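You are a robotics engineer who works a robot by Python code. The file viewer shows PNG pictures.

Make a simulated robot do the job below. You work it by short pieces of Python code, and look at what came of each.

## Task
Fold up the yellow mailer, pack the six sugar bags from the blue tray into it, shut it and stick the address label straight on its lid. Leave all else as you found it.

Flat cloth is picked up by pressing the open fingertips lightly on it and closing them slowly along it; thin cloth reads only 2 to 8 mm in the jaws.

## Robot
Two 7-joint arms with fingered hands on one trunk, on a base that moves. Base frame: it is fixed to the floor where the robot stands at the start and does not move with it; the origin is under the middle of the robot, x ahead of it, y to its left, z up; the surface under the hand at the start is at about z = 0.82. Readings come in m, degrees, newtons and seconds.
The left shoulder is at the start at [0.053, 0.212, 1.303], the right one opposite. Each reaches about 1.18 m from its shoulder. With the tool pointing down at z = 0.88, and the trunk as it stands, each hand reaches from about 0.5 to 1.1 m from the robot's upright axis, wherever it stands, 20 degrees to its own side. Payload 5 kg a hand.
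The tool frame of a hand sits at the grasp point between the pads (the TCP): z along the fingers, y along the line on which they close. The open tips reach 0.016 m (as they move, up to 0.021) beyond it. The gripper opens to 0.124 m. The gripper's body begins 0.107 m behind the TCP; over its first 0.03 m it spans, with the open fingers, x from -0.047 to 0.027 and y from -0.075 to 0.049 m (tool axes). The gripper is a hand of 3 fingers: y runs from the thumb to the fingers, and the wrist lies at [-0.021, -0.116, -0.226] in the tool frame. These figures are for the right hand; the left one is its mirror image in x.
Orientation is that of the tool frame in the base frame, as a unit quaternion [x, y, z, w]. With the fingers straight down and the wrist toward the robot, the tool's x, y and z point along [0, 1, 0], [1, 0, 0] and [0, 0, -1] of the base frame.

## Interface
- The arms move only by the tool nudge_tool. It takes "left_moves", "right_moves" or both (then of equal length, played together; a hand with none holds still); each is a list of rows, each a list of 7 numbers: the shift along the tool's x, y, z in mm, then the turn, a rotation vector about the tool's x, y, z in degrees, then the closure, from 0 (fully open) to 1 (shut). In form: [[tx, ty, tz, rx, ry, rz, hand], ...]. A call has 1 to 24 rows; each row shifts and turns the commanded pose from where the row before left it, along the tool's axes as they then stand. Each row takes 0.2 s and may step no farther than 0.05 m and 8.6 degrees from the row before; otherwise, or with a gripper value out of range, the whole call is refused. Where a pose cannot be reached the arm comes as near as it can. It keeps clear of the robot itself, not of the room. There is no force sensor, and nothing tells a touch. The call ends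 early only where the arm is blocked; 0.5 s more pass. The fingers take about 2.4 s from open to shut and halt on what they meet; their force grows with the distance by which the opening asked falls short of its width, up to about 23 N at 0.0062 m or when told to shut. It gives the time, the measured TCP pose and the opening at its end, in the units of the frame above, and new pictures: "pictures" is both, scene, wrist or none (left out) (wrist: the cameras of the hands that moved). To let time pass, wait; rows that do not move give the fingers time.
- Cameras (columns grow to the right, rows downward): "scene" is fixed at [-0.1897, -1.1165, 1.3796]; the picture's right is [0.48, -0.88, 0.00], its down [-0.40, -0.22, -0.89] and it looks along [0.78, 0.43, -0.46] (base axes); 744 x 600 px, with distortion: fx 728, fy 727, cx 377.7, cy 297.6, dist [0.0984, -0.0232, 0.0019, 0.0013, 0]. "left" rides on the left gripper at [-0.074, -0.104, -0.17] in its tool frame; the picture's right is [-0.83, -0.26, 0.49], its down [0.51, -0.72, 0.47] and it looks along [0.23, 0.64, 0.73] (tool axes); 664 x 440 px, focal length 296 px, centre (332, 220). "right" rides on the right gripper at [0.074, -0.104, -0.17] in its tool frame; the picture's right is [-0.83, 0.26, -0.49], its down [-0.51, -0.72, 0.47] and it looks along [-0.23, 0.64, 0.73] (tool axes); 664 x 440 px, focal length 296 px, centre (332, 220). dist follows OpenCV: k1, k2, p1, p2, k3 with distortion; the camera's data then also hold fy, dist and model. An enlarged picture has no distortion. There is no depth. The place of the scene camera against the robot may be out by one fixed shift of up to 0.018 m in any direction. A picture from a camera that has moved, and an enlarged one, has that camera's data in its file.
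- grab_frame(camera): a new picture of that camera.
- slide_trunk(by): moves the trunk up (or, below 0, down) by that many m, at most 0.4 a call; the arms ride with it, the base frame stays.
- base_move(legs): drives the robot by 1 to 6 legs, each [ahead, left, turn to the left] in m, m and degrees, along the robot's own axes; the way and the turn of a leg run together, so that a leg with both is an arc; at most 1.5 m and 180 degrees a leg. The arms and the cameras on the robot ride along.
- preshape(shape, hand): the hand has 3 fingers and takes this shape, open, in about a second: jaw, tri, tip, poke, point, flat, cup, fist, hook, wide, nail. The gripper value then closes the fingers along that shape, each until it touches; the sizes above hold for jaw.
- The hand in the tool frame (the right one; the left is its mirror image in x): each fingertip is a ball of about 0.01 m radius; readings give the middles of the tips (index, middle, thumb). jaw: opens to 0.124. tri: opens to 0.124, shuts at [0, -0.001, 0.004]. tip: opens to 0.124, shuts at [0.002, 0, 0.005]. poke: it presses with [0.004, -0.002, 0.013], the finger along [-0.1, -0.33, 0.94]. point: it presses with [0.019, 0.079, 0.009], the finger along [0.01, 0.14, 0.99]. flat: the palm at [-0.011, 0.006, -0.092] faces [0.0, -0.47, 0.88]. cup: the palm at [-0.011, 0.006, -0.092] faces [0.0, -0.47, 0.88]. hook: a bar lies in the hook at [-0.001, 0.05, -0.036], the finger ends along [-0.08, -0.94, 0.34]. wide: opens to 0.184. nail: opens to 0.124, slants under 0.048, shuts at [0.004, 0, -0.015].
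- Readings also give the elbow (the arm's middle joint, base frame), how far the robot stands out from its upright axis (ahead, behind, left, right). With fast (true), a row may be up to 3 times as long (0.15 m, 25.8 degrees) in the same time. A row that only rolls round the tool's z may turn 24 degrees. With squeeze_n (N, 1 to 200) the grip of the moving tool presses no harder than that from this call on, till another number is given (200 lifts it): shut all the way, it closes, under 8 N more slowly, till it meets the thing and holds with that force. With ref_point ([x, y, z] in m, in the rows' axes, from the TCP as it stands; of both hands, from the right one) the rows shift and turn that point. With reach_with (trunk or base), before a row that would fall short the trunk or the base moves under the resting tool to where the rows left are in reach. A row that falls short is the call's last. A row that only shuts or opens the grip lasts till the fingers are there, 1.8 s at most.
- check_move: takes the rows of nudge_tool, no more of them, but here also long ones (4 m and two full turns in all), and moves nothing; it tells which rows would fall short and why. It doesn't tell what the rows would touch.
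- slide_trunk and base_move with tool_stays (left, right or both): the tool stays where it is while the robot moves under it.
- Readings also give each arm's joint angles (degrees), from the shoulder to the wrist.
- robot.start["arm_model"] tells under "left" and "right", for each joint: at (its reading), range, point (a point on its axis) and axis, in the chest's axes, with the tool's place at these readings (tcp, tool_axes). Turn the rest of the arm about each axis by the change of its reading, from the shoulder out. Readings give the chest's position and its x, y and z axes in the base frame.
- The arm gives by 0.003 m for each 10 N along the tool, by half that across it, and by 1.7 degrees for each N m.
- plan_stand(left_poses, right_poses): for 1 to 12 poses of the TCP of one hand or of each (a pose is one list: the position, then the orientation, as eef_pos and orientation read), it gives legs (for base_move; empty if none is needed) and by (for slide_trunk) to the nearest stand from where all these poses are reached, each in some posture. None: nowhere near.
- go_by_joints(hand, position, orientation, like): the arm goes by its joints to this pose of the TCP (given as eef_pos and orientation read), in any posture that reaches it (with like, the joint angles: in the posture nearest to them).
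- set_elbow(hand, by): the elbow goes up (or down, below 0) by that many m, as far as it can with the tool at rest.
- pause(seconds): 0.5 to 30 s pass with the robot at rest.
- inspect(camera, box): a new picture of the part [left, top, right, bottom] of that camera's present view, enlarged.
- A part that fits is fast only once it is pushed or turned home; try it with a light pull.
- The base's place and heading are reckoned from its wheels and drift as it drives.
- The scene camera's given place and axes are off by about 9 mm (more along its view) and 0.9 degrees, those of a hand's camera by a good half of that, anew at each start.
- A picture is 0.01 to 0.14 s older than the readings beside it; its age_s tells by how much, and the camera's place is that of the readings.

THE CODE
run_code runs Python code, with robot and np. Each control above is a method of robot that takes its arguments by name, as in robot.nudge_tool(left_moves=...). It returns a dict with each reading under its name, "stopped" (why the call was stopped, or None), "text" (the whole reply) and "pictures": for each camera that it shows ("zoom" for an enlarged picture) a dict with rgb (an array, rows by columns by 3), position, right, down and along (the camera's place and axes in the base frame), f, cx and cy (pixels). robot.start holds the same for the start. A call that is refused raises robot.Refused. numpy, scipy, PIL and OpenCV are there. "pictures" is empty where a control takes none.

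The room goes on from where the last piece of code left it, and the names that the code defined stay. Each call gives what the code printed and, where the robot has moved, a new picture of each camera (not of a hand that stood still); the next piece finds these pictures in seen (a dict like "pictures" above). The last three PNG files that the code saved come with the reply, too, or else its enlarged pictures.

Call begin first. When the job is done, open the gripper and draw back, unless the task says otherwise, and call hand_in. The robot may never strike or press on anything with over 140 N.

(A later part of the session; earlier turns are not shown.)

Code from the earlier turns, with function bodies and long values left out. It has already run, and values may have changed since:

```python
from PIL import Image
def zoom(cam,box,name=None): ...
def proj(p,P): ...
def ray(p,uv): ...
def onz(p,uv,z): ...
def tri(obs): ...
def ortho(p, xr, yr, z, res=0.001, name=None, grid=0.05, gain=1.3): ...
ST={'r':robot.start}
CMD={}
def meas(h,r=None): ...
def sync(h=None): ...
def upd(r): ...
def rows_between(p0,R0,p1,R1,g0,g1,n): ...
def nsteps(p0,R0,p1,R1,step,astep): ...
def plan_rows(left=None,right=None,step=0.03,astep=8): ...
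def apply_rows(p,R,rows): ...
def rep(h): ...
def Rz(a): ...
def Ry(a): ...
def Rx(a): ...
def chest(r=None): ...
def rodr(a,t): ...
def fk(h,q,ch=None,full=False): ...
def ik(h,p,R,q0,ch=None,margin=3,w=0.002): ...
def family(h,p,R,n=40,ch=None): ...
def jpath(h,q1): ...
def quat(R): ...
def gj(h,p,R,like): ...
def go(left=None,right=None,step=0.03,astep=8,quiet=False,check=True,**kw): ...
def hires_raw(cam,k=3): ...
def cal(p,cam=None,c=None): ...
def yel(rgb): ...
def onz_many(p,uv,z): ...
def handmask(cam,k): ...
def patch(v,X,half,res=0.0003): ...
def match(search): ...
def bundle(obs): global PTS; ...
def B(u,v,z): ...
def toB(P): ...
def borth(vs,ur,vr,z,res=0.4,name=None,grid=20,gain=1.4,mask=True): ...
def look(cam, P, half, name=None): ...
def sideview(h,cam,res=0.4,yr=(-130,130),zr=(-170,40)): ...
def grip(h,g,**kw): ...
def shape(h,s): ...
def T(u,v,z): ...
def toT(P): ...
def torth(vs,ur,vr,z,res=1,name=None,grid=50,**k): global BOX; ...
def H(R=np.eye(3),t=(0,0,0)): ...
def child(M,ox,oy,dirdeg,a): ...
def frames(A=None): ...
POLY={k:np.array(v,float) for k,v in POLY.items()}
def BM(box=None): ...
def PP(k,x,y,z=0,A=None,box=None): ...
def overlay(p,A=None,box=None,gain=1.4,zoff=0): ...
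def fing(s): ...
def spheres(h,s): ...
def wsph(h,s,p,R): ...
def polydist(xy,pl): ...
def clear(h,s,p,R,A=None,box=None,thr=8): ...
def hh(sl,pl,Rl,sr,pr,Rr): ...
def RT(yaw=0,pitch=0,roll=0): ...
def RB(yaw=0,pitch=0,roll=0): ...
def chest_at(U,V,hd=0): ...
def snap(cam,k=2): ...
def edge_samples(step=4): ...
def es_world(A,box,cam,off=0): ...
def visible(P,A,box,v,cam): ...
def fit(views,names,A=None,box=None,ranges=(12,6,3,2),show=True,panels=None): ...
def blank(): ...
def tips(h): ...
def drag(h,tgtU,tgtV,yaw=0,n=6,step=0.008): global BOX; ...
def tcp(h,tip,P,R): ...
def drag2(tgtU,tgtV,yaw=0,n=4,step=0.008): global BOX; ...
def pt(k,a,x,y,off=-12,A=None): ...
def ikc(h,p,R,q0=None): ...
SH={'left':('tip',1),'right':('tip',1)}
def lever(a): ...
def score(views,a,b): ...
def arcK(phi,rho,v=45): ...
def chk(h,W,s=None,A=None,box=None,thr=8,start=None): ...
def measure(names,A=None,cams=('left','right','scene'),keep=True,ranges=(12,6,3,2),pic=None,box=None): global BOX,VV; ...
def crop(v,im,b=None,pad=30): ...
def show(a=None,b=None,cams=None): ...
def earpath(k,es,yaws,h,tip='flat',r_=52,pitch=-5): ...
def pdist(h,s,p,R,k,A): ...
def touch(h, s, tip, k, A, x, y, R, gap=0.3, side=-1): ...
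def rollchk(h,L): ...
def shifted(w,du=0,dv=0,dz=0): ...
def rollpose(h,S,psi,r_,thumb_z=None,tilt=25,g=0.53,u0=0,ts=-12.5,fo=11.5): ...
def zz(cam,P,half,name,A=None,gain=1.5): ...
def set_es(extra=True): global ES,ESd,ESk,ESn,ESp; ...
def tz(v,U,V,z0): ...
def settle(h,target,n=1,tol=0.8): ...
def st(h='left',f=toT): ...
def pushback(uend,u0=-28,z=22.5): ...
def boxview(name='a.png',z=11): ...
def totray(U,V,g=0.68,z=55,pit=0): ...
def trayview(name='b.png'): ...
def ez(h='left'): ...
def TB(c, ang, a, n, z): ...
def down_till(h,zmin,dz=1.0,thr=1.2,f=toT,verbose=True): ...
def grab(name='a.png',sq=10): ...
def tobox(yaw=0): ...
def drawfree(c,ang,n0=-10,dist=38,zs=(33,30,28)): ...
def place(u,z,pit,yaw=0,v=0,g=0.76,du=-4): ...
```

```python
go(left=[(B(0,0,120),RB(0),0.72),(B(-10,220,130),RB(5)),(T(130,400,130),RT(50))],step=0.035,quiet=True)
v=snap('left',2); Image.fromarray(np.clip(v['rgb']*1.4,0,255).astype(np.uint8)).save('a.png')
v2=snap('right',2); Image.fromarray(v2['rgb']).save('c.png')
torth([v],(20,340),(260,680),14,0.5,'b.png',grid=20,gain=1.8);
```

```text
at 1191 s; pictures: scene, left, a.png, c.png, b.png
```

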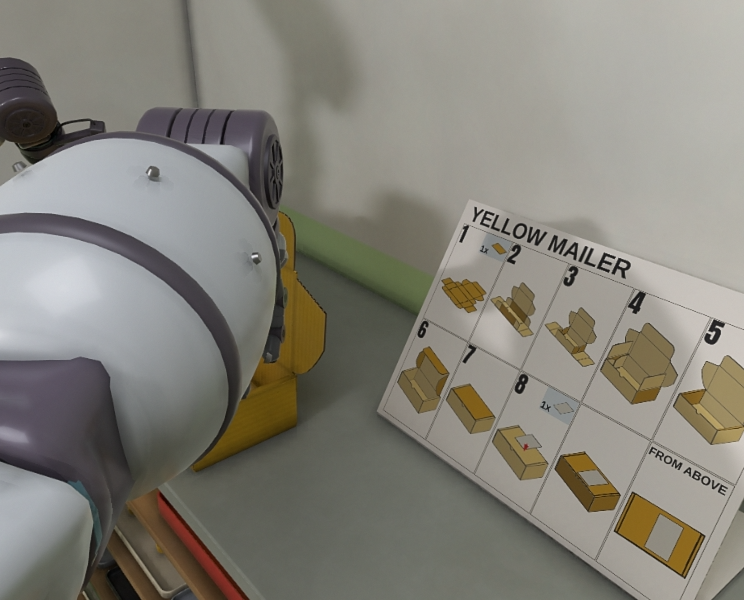

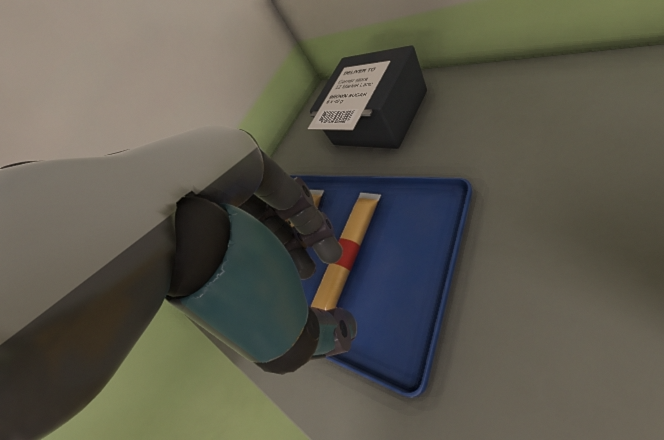

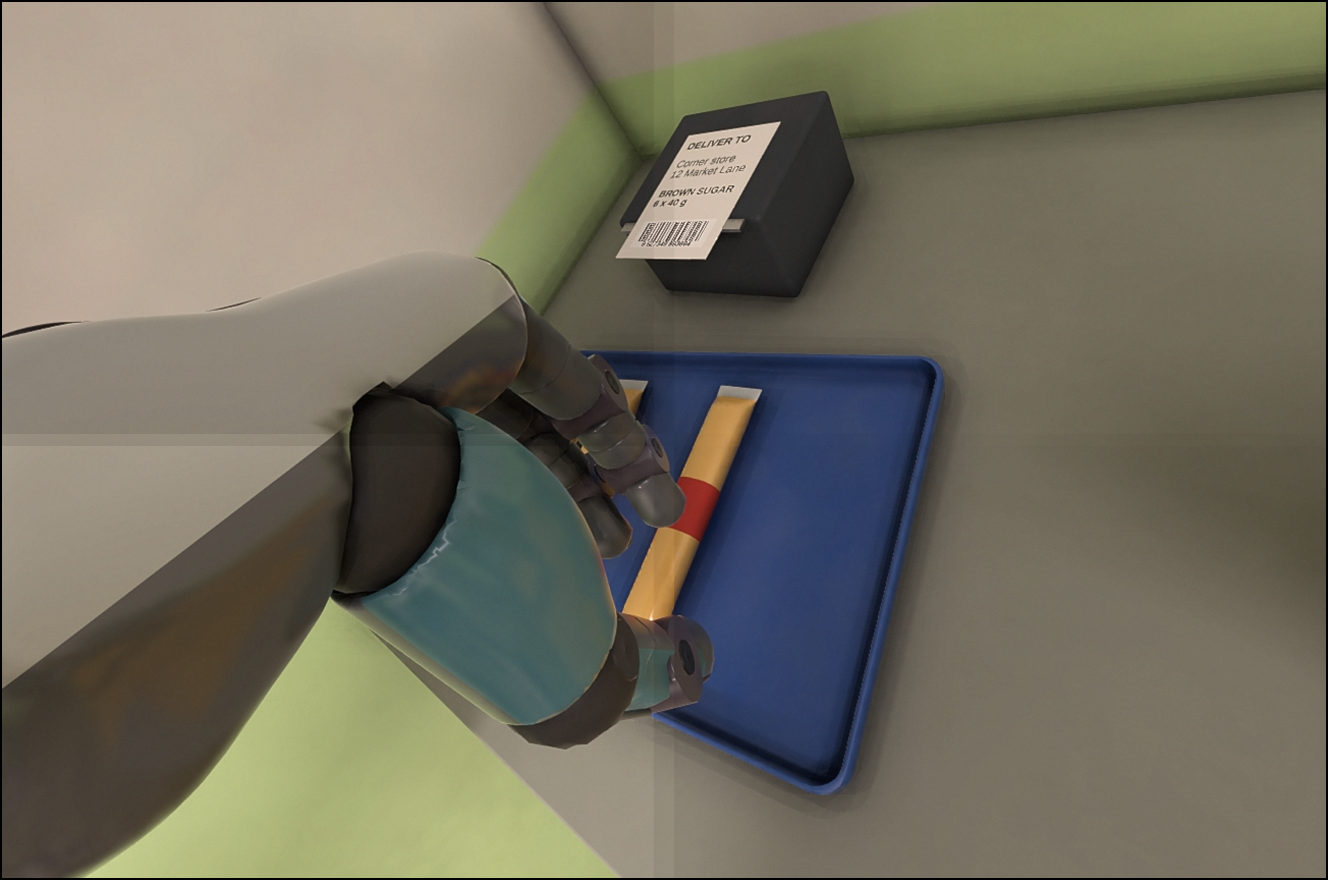

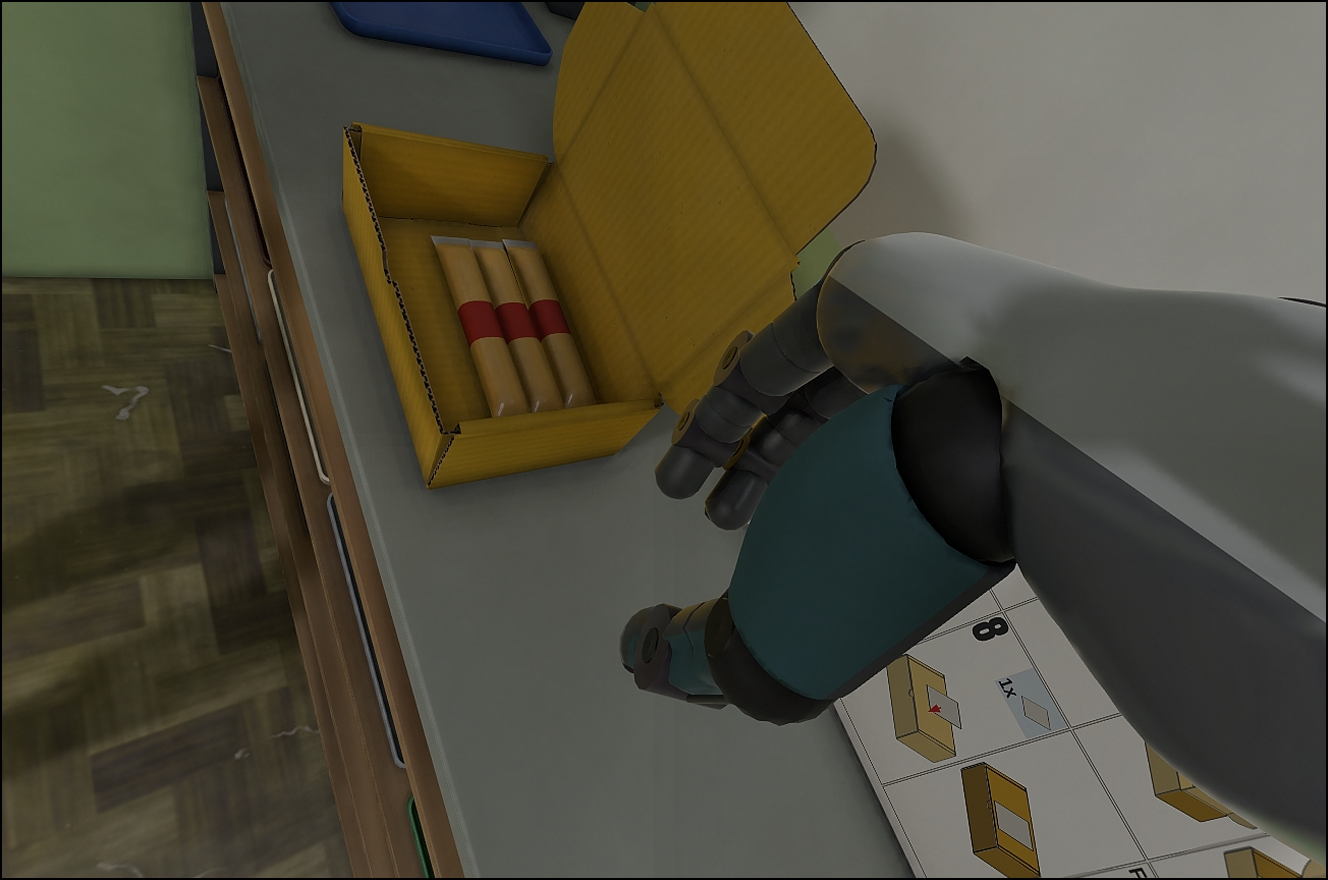

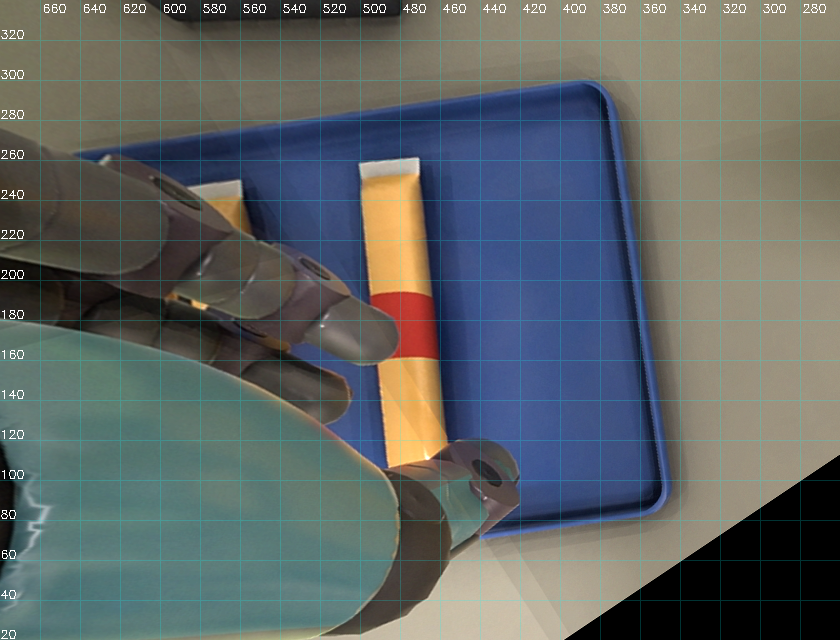

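```python
c=(176.5,478.3); ang=4.8; R=RT(90+ang,0)
go(left=[(T(176,470,62),RT(90+ang,0),0.72),(TB(c,ang,1,0,42),R)],step=0.025,quiet=True); E=meas('left')[0]-CMD['left'][0]; E[2]=0.0008; st()
go(left=[(TB(c,ang,1,1,24)-E,R)],step=0.005,quiet=True); st()
go(left=[(TB(c,ang,1,1,19.5)-E,R)],step=0.003,quiet=True); st()
def shake(n=2,a=8):
    rows=[]
    for i in range(n): rows+=[[0,0,-a,0,0,0,1],[0,0,a,0,0,0,1]]
    upd(robot.nudge_tool(left_moves=rows)); st()
def grab(name='a.png',sq=14):
    grip('left',1.0,squeeze_n=sq); upd(robot.pause(seconds=0.6)); st()
    ims=[look('left',meas('left')[0]-[0,0,0.008],0.09)['rgb']]
    go(left=[(CMD['left'][0]+[0,0,0.008],None)],step=0.004,quiet=True); st()
    shake(3,12)
    ims.append(look('left',meas('left')[0]-[0,0,0.008],0.09)['rgb'])
    Image.fromarray(np.clip(np.hstack(ims)*1.5,0,255).astype(np.uint8)).save(name)
grab()
```

```text
left [178.6 478.4  42.5] err [ 1.  -0.4  0.5] w 34.2 [[185.0, 506.5, 36.7], [160.9, 504.0, 37.4], [180.5, 450.2, 39.3]]
left [177.2 478.7  22.9] err [ 0.5 -0.9 -0.3] w 34.2 [[183.6, 506.8, 17.1], [159.5, 504.3, 17.8], [179.0, 450.5, 19.7]]
left [177.2 479.8  20.7] err [1.  0.1 2. ] w 34.2 [[184.1, 506.3, 15.9], [159.6, 505.4, 15.7], [179.1, 451.6, 17.4]]
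left [177.3 479.3  20.7] err [ 0.9 -0.4  2. ] w 22.5 [[183.8, 498.9, 16.0], [160.3, 497.4, 15.4], [179.1, 456.7, 18.1]]
left [176.7 479.   25.4] err [ 0.2 -0.5 -1.3] w 21.2 [[183.2, 498.5, 20.7], [159.7, 497.0, 20.1], [178.5, 456.3, 22.8]]
left [177.6 479.4  26.6] err [ 1.2 -0.5 -0.1] w 21.2 [[184.2, 498.9, 21.9], [160.6, 497.4, 21.3], [179.4, 456.7, 24.0]]
at 1199 s; pictures: scene, left, a.png
```

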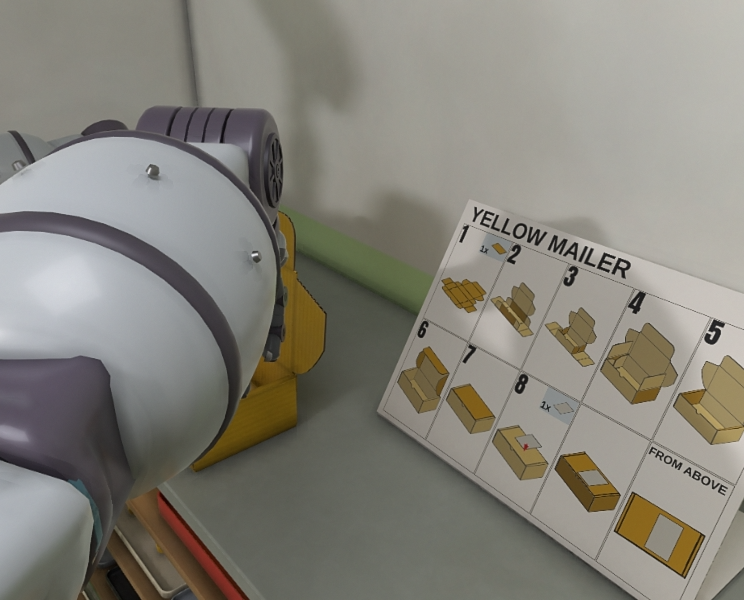

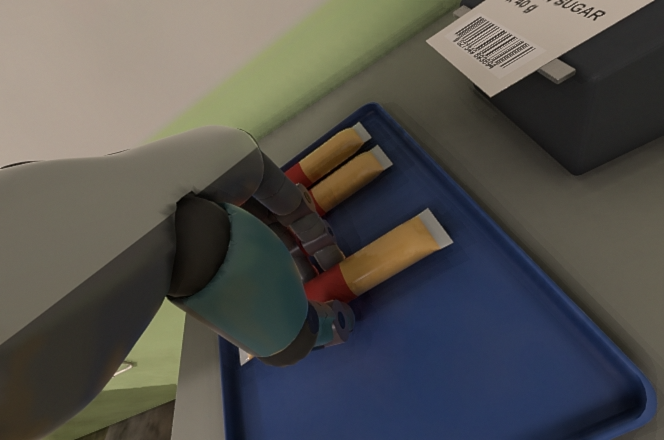

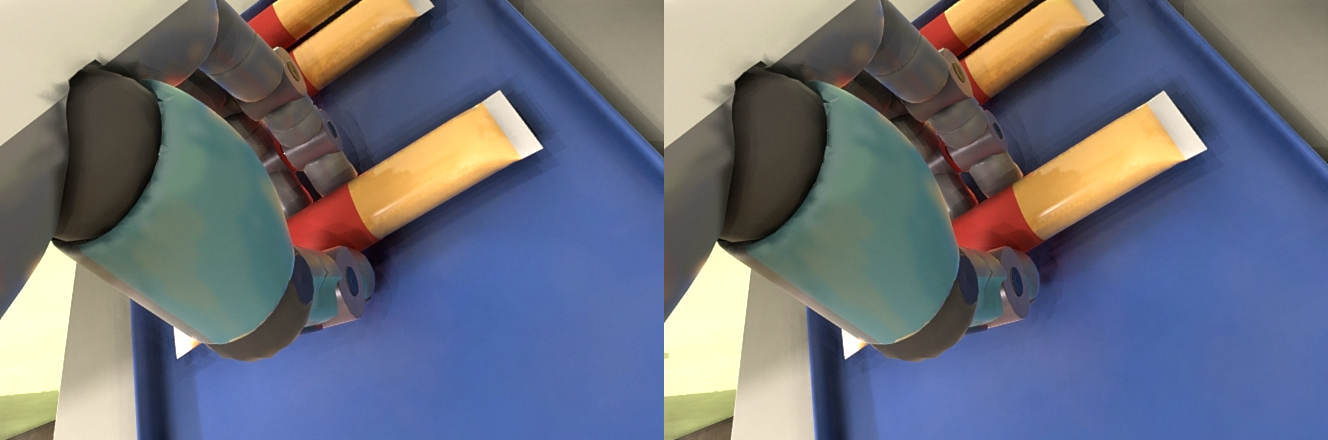

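```python
def held():
    w=ST['r']['left_width']*1000; print('w %.1f'%w,end=' ')
    if w<18: raise RuntimeError('lost')
def tobox(yaw=0):
    p=toT(CMD['left'][0]); SH['left']=('jaw',0.82)
    go(left=[(T(p[0],p[1],47),None)],step=0.008,quiet=True); held()
    go(left=[(T(170,min(p[1],440),47),None),(T(135,370,47),RT(50)),(B(-5,235,47),RB(3))],step=0.015,astep=4,quiet=True); held()
    go(left=[(B(-5,232,55),RB(3)),(B(-5,225,105),RB(2)),(B(-3,0,105),RB(yaw,-2))],step=0.012,astep=4,quiet=True); held(); st('left',toB)
chk('left',[(T(170,440,47),None),(T(135,370,47),RT(50)),(B(-5,235,47),RB(3)),(B(-5,225,105),RB(2)),(B(-3,0,105),RB(0,-2))],s=('jaw',0.82),thr=15)
tobox(-1)
place(-28,45,13,-1,-1,g=0.78,du=4)
```

```text
0 {'tray': (-8.2, 'index2')} hh 428 ik ok [46, 20, -18, 67, -11, -106, 93] [-280, 364, 223]
1 {'tray': (7.0, 'index2')} hh 376 ik ok [34, 30, -25, 91, 3, -90, 68] [-368, 438, 197]
2 {'tray': (7.0, 'index2')} hh 320 ik ok [32, 37, -32, 100, 23, -70, 36] [-398, 489, 216]
3 {} hh 313 ik ok [35, 38, -31, 104, 26, -76, 36] [-381, 494, 230]
4 {} hh 110 ik ok [41, 20, -43, 102, 10, -84, 44] [-314, 349, 189]
w 20.0 w 20.8 w 21.5 left [ -3.3   0.7 105.1] err [0.  0.8 0.1] w 21.5 [[14.6, -9.0, 101.0], [15.5, 15.4, 101.2], [-25.6, 1.5, 100.6]]
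0 {} hh 98 ik ok [42, 16, -40, 95, 20, -93, 39] [-299, 323, 192]
1 {} hh 98 ik ok [40, 16, -41, 94, 19, -90, 39] [-312, 324, 182]
left [-30.    0.4  54.7] err [-1.3  2.1  1.7] w 21.5 [[-13.8, -9.2, 46.0], [-12.8, 15.2, 46.1], [-52.7, 1.2, 56.2]]
left [-29.2   0.6  43.6] err [-0.5  1.9  0.1] w 21.5 [[-13.0, -9.1, 34.9], [-12.0, 15.3, 35.0], [-51.9, 1.3, 45.1]]
at 1220 s; pictures: scene, left, a.png
```

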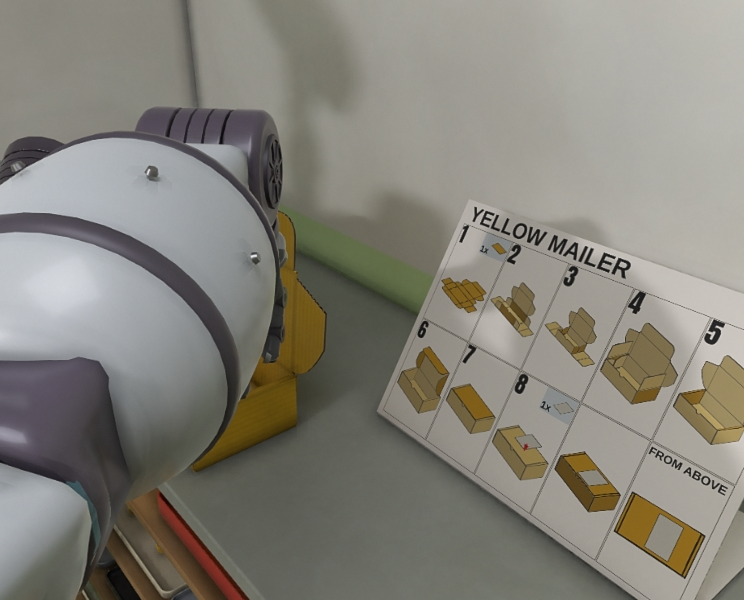

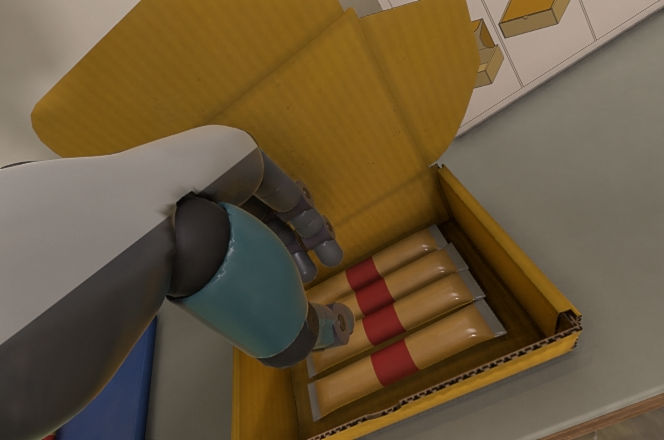

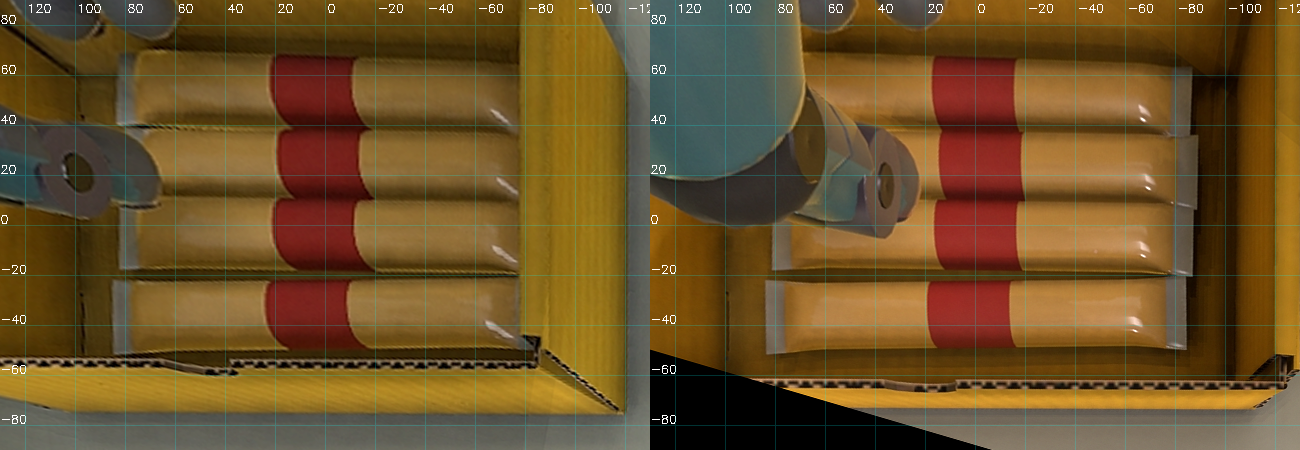

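```python
totray(168,550,g=0.72,z=50,pit=-12)
drawfree((165.3,560.5),7.9,n0=-8)
```

```text
left [169.1 551.2  50.2] err [1.4 0.7 0.2] w 34.4 [[174.5, 580.7, 50.5], [149.3, 575.5, 51.3], [172.6, 524.6, 41.5]]
left [169.9 553.2  31.7] err [ 2.   0.7 -1. ] w 34.4 [[175.3, 582.8, 32.1], [150.1, 577.6, 32.8], [173.4, 526.7, 22.9]]
left [169.7 552.4  30.5] err [ 1.5 -0.   0.8] w 34.4 [[175.1, 581.9, 30.9], [149.9, 576.8, 31.6], [173.2, 525.9, 21.7]]
left [168.4 554.   27.4] err [ 0.9  2.  -0.3] w 34.2 [[173.8, 583.6, 27.8], [148.6, 578.4, 28.5], [171.9, 527.5, 18.6]]
left [173.6 519.1  20.5] err [0.9 0.6 0.1] w 34.7 [[179.2, 548.1, 15.1], [153.9, 543.2, 16.2], [178.0, 488.4, 15.9]]
at 1232 s; pictures: scene, left, b.png
```

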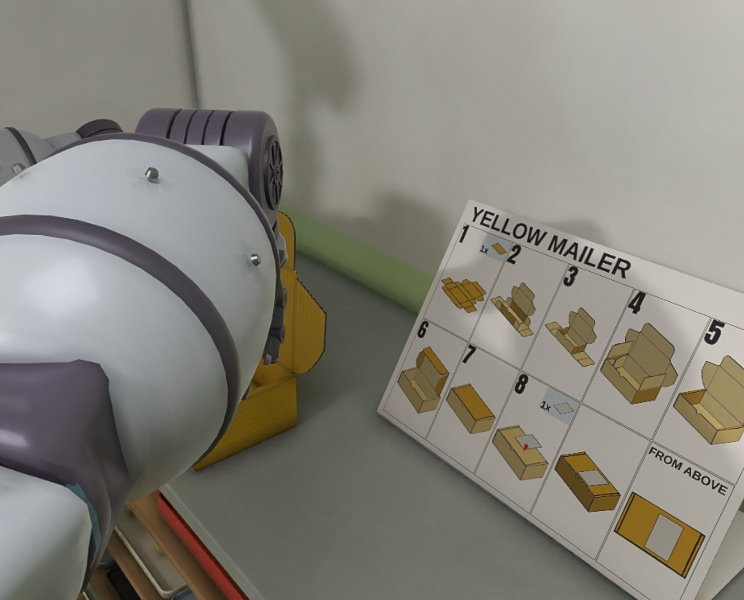

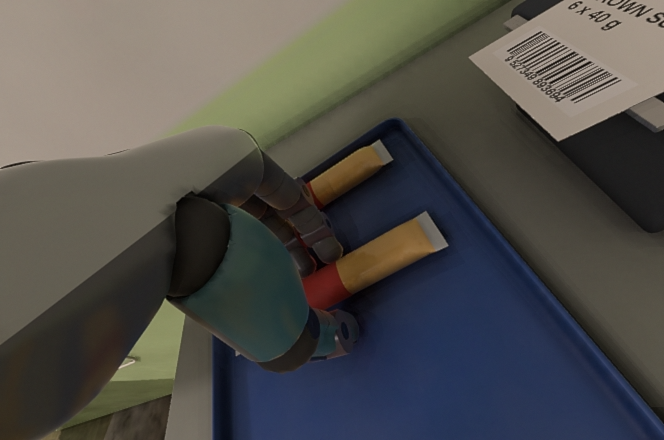

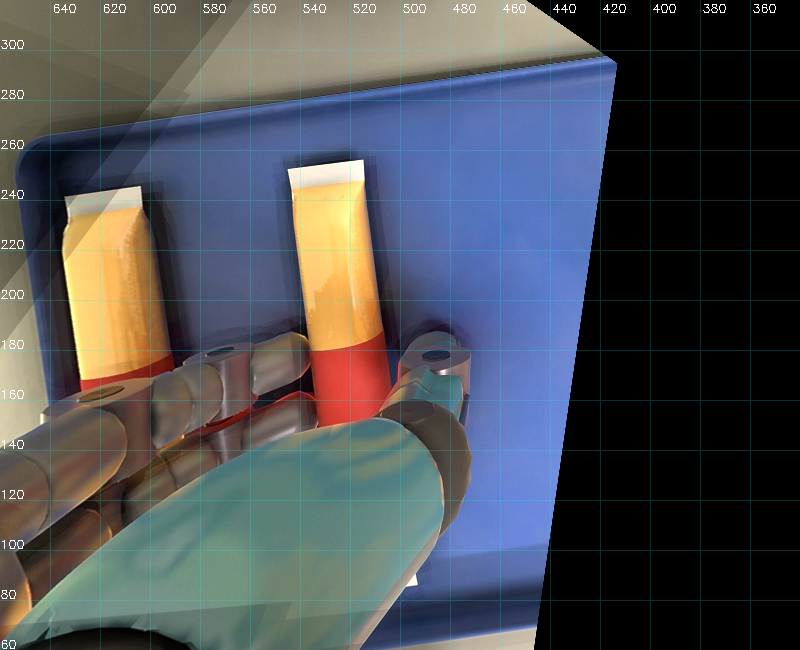

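```python
LV=[snap('left',3)]
go(left=[(CMD['left'][0]-[0,0,0.0006]+TB(c,7.9,-2,0,0)-TB(c,7.9,0,0,0),RT(97.9,0))],quiet=True); st()
grab()
for z in(50,55):
  for pit in (-40,-35,-30,-25):
    ok=[u for u in range(-50,60,1) if not {k:v for k,v in clear('left',('jaw',0.78),B(u,0,z),RB(0,pit),thr=3).items() if k not in('B','table')}]
    C,r,lab=wsph('left',('jaw',0.78),B(32,0,z),RB(0,pit)); Cb=toB(C)
    d=min((np.hypot(np.maximum(0,abs(Cb[:,0]-ub)-4),Cb[:,2]-14)-r-10.5).min() for ub in(53,24,-4))
    print(z,pit,(ok[0],ok[-1]) if ok else None,'bags %.1f'%d,ikc('left',B(32,0,z),RB(0,pit))[0],end=' | ')
```

```text
left [173.1 519.2  19.8] err [2.5 0.4 0. ] w 33.6 [[178.8, 545.9, 14.8], [153.5, 543.3, 15.1], [177.6, 492.8, 15.9]]
left [172.5 518.1  20. ] err [ 1.5 -0.4  0.2] w 21.9 [[177.4, 538.7, 16.7], [154.4, 535.4, 13.8], [175.3, 496.3, 16.3]]
left [172.6 519.1  28. ] err [2.  0.5 0.2] w 22.4 [[177.7, 541.5, 23.9], [154.5, 536.5, 21.9], [175.2, 499.1, 24.5]]
left [172.2 518.6  26.3] err [ 1.5  0.2 -1.5] w 22.4 [[177.4, 541.0, 22.2], [154.1, 536.0, 20.2], [174.8, 498.6, 22.8]]
50 -40 (29, 38) bags -3.1 ok | 50 -35 (20, 35) bags -1.3 ok | 50 -30 (13, 33) bags 0.6 ok | 50 -25 (6, 30) bags 2.6 ok | 55 -40 (24, 38) bags 1.8 ok | 55 -35 (16, 35) bags 3.5 ok | 55 -30 (10, 33) bags 5.4 ok | 55 -25 (0, 31) bags 7.4 ok |
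at 1236 s; pictures: scene, left, a.png
```

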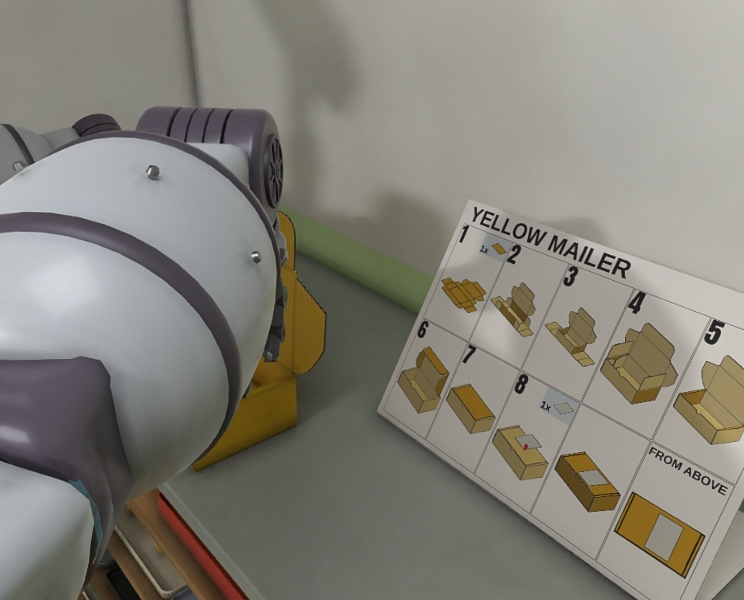

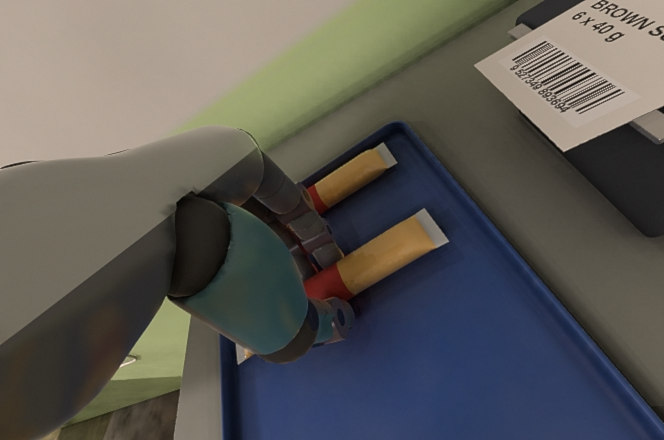

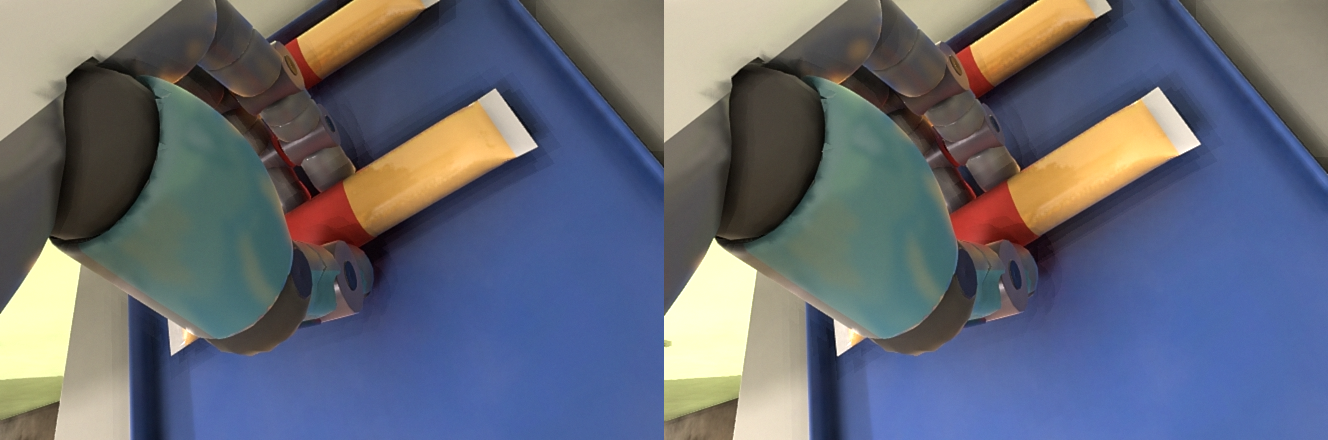

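```python
tobox(-2)
place(30,52,-28,-2,-3,g=0.78,du=-4)
totray(163,590,g=0.72,z=50,pit=-12); v=trayview(); LV.append(v)
print(toT(ST['r']['left_elbow']))
```

```text
w 21.6 w 21.5 w 21.5 left [ -3.2   1.2 106.1] err [0.3 1.2 1.1] w 21.5 [[16.0, -7.7, 102.4], [17.2, 16.2, 100.8], [-25.4, 2.2, 101.8]]
0 {} hh 120 ik ok [31, 21, -45, 103, -16, -59, 53] [-381, 363, 152]
1 {} hh 138 ik ok [30, 21, -45, 99, -19, -55, 55] [-388, 357, 146]
left [29.4 -1.8 59.9] err [-0.1  1.4 -0.1] w 21.5 [[48.4, -11.7, 65.5], [50.0, 13.2, 63.7], [11.2, -1.0, 46.4]]
left [28.6 -1.2 51.1] err [-0.6  2.2  0.6] w 21.5 [[47.6, -11.1, 56.7], [49.3, 13.7, 54.9], [10.4, -0.4, 37.6]]
left [164.8 591.6  51.4] err [2.3 0.8 1.4] w 30.5 [[169.7, 620.3, 50.5], [145.6, 617.1, 52.0], [168.5, 565.8, 41.9]]
[-279.6321  418.0014  256.    ]
at 1264 s; pictures: scene, left, a.png, b.png
```

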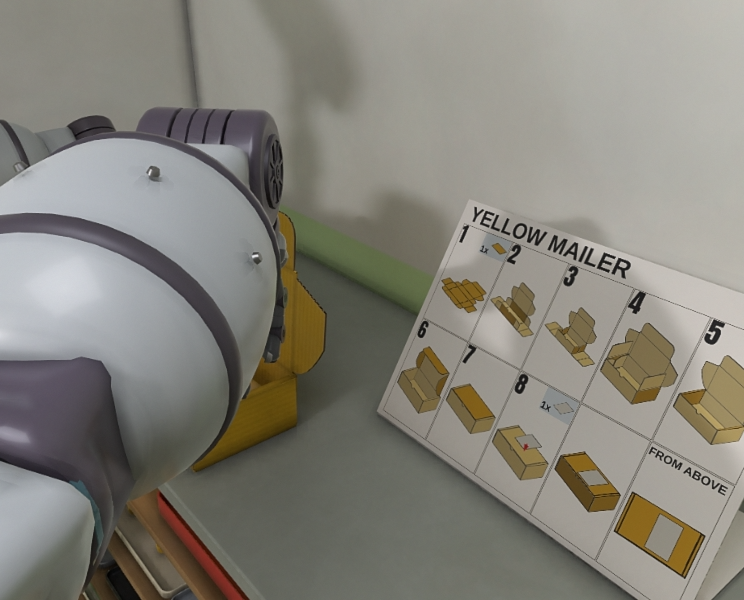

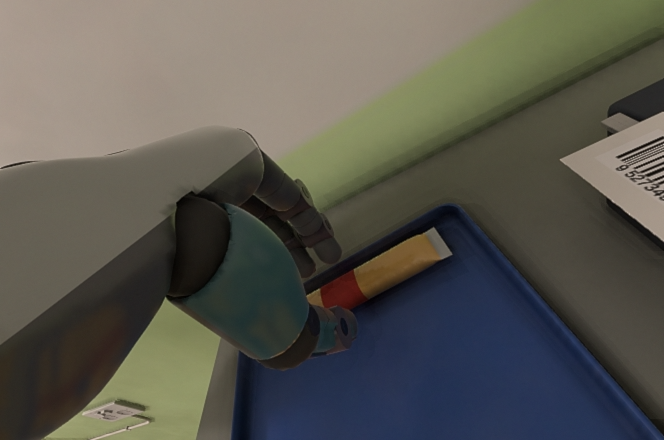

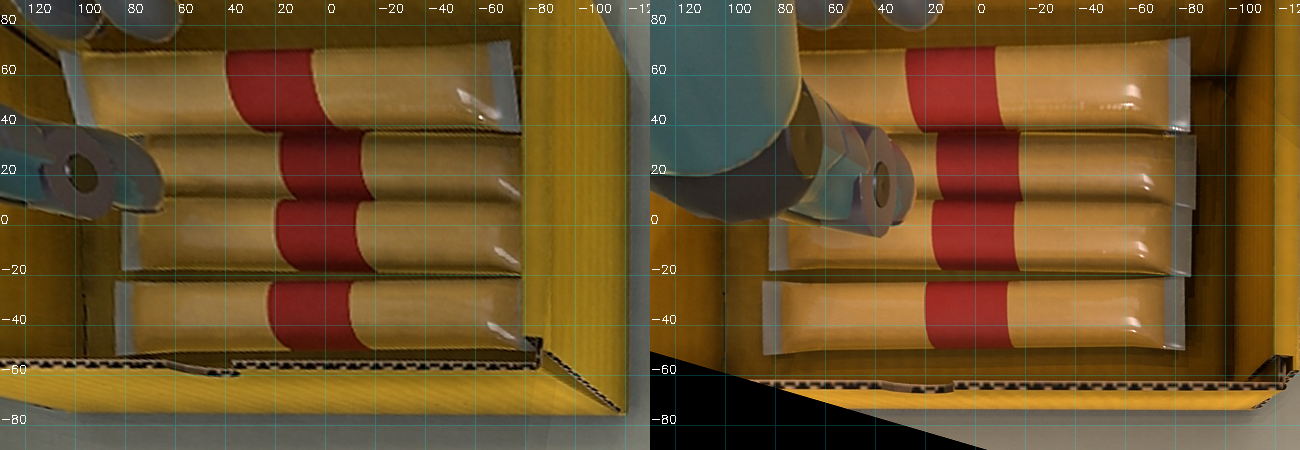

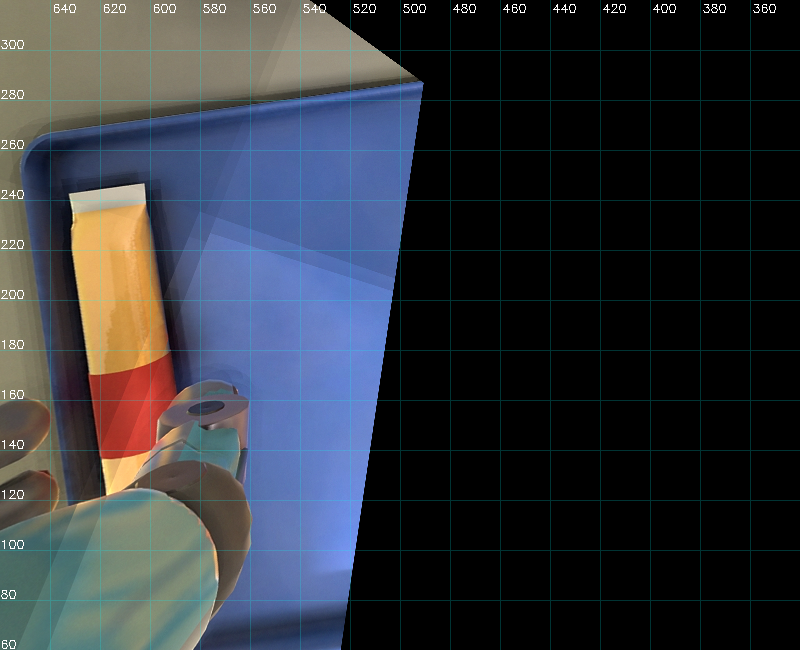

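```python
drawfree((160.3,603.4),7.9,n0=-6,dist=44,zs=(33,30,29))
```

```text
left [164.  600.4  32.2] err [ 2.9  1.8 -0.5] w 30.5 [[169.0, 629.1, 31.4], [144.9, 626.0, 32.9], [167.6, 574.7, 22.6]]
left [164.6 599.9  30.1] err [3.2 1.1 0.4] w 30.5 [[169.5, 628.6, 29.2], [145.4, 625.4, 30.8], [168.1, 574.1, 20.6]]
left [163.5 600.2  27.9] err [ 2.3  1.8 -0.8] w 30.5 [[168.4, 628.9, 27.1], [144.3, 625.7, 28.6], [167.0, 574.5, 18.3]]
left [170.6 560.   20.4] err [ 3.6  0.6 -0. ] w 35.1 [[175.1, 588.3, 15.6], [151.5, 585.2, 15.6], [174.4, 532.9, 16.0]]
at 1271 s; pictures: scene, left, b.png
```

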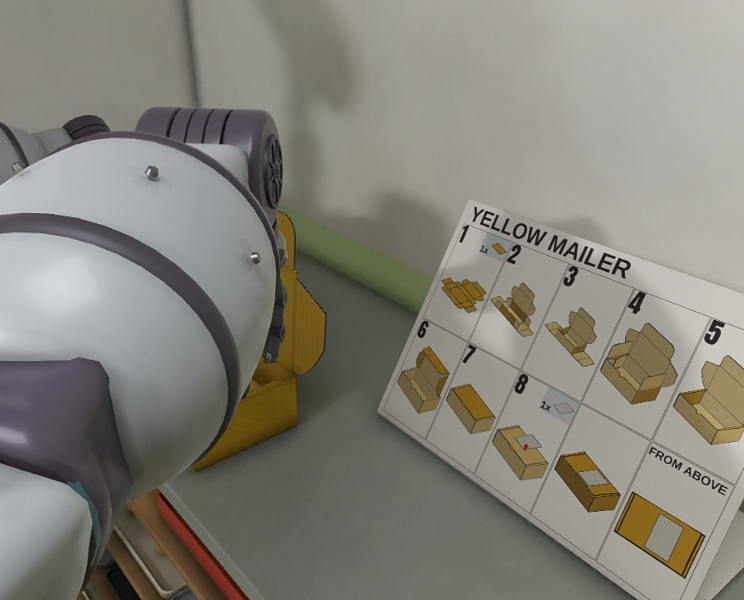

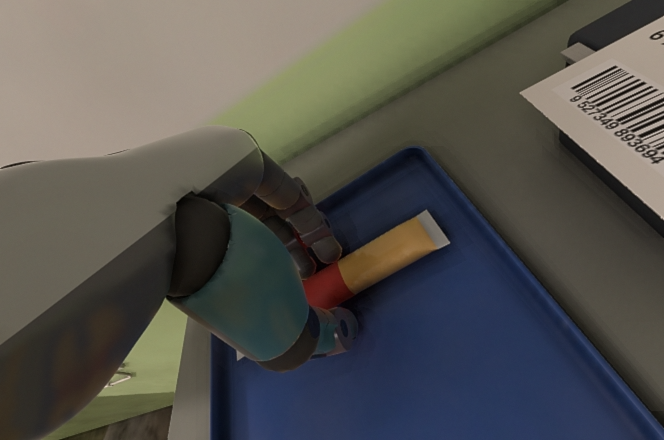

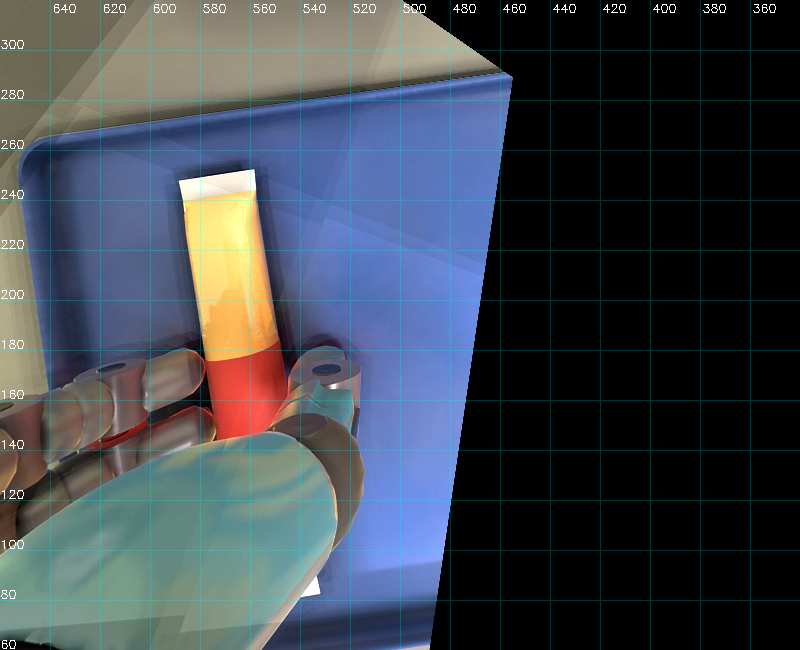

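```python
go(left=[(CMD['left'][0]-[0,0,0.0006]+TB(c,7.9,-2,0,0)-TB(c,7.9,0,0,0),RT(97.9,0))],quiet=True); st()
grab('c.png'); held()
tobox(-2)
place(7,53,-15,-2,-3,g=0.78,du=-3)
```

```text
left [166.9 559.4  21.2] err [1.9 0.9 1.4] w 35.0 [[171.4, 587.6, 16.0], [147.8, 584.4, 16.0], [170.7, 532.2, 17.3]]
left [166.8 559.   21. ] err [1.7 0.6 1.2] w 22.6 [[172.1, 579.2, 17.4], [148.4, 575.3, 15.5], [169.8, 535.7, 17.9]]
left [166.1 559.8  29. ] err [1.3 1.6 1.2] w 22.2 [[171.3, 580.0, 25.5], [147.7, 576.0, 23.6], [169.0, 536.5, 25.8]]
left [167.2 560.3  29. ] err [2.5 1.7 1.2] w 22.2 [[172.4, 580.5, 25.5], [148.7, 576.6, 23.7], [170.1, 537.0, 25.8]]
w 22.2 w 22.2 w 22.1 w 21.0 left [ -3.2   2.2 106.7] err [0.6 2.1 1.7] w 21.0 [[15.9, -6.4, 103.9], [16.1, 17.6, 102.1], [-25.9, 2.2, 102.6]]
0 {} hh 120 ik ok [35, 21, -45, 104, -2, -71, 47] [-353, 364, 167]
1 {} hh 132 ik ok [34, 21, -45, 101, -3, -67, 48] [-362, 361, 161]
left [ 6.3 -0.  62.5] err [0.5 3.  1.5] w 20.9 [[25.5, -8.6, 64.2], [26.1, 15.4, 62.2], [-14.9, -0.0, 53.4]]
left [ 6.5  0.2 52.4] err [0.8 3.1 0.9] w 21.0 [[25.8, -8.4, 54.1], [25.6, 15.8, 50.4], [-13.8, 0.5, 44.3]]
at 1297 s; pictures: scene, left, c.png, a.png
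```

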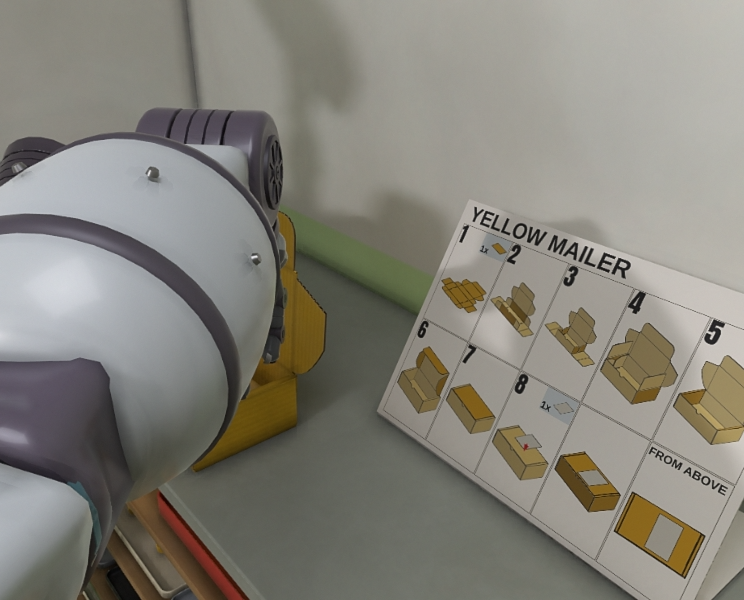

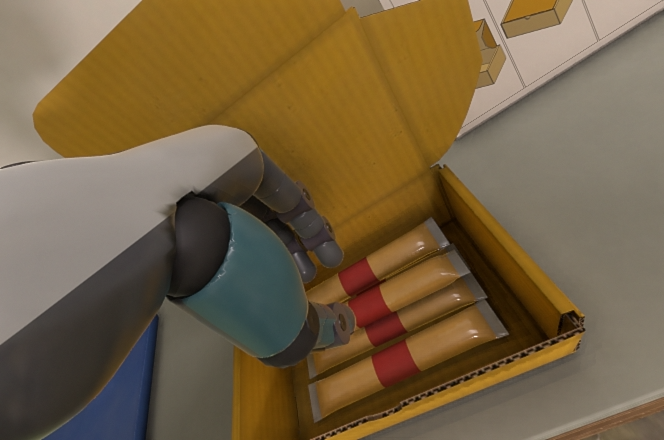

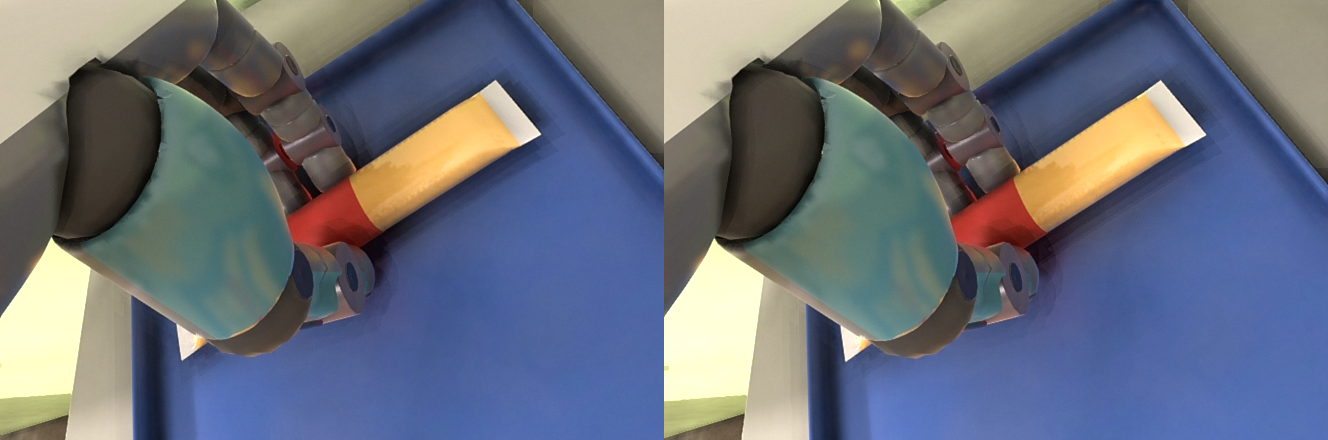

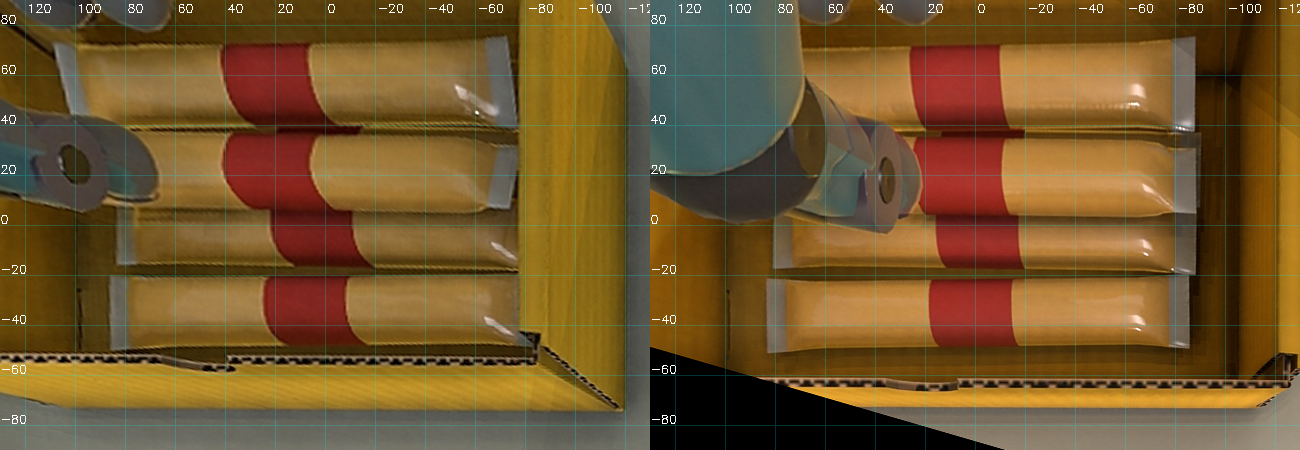

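```python
go(left=[(B(-20,60,150),RB(-10,-5)),(B(-40,220,200),RB(-45,0),0.65)],step=0.03,quiet=True); SH['left']=('jaw',0.65)
measure(['F','K','L','U','DL','DR'],cams=('left','right'))
z=robot.inspect(camera='scene',box=[385,325,585,505])['pictures']['zoom']; Image.fromarray(z['rgb']).save('c.png')
for k in('L','U','DL'): print(k,np.round(POLY[k],1).tolist())
print(robot.start['arm_model']['left']['range'],robot.start['arm_model']['right']['range'])
```

```text
fit n 798 med 0.27 T [107.1  25.2   0. ] yawT -0.96 {} {'F': (85.2, 312), 'K': (85.5, 17), 'L': (-0.6, 5), 'U': (1.3, 84), 'DL': (1.7, 36), 'DR': (1.1, 52)}
L [[0.0, -104.5], [135.5, -104.5], [135.5, 104.5], [0.0, 104.5]]
U [[0.0, -100.0], [45.0, -100.0], [59.0, -94.0], [65.5, -80.0], [65.5, 80.0], [59.0, 94.0], [45.0, 100.0], [0.0, 100.0]]
DL [[0.0, -2.0], [8.0, -3.0], [18.0, -8.0], [30.0, -17.0], [42.0, -30.0], [62.5, -60.0], [62.5, -107.0], [0.0, -129.0]]
[[-66.0, 170.0], [-23.0, 147.0], [-147.0, 147.0], [2.0, 144.0], [-164.0, 164.0], [-115.0, 115.0], [-172.0, 172.0]] [[-66.0, 170.0], [-23.0, 147.0], [-147.0, 147.0], [2.0, 144.0], [-164.0, 164.0], [-115.0, 115.0], [-172.0, 172.0]]
at 1300 s; pictures: scene, left, a.png, b.png, c.png
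```

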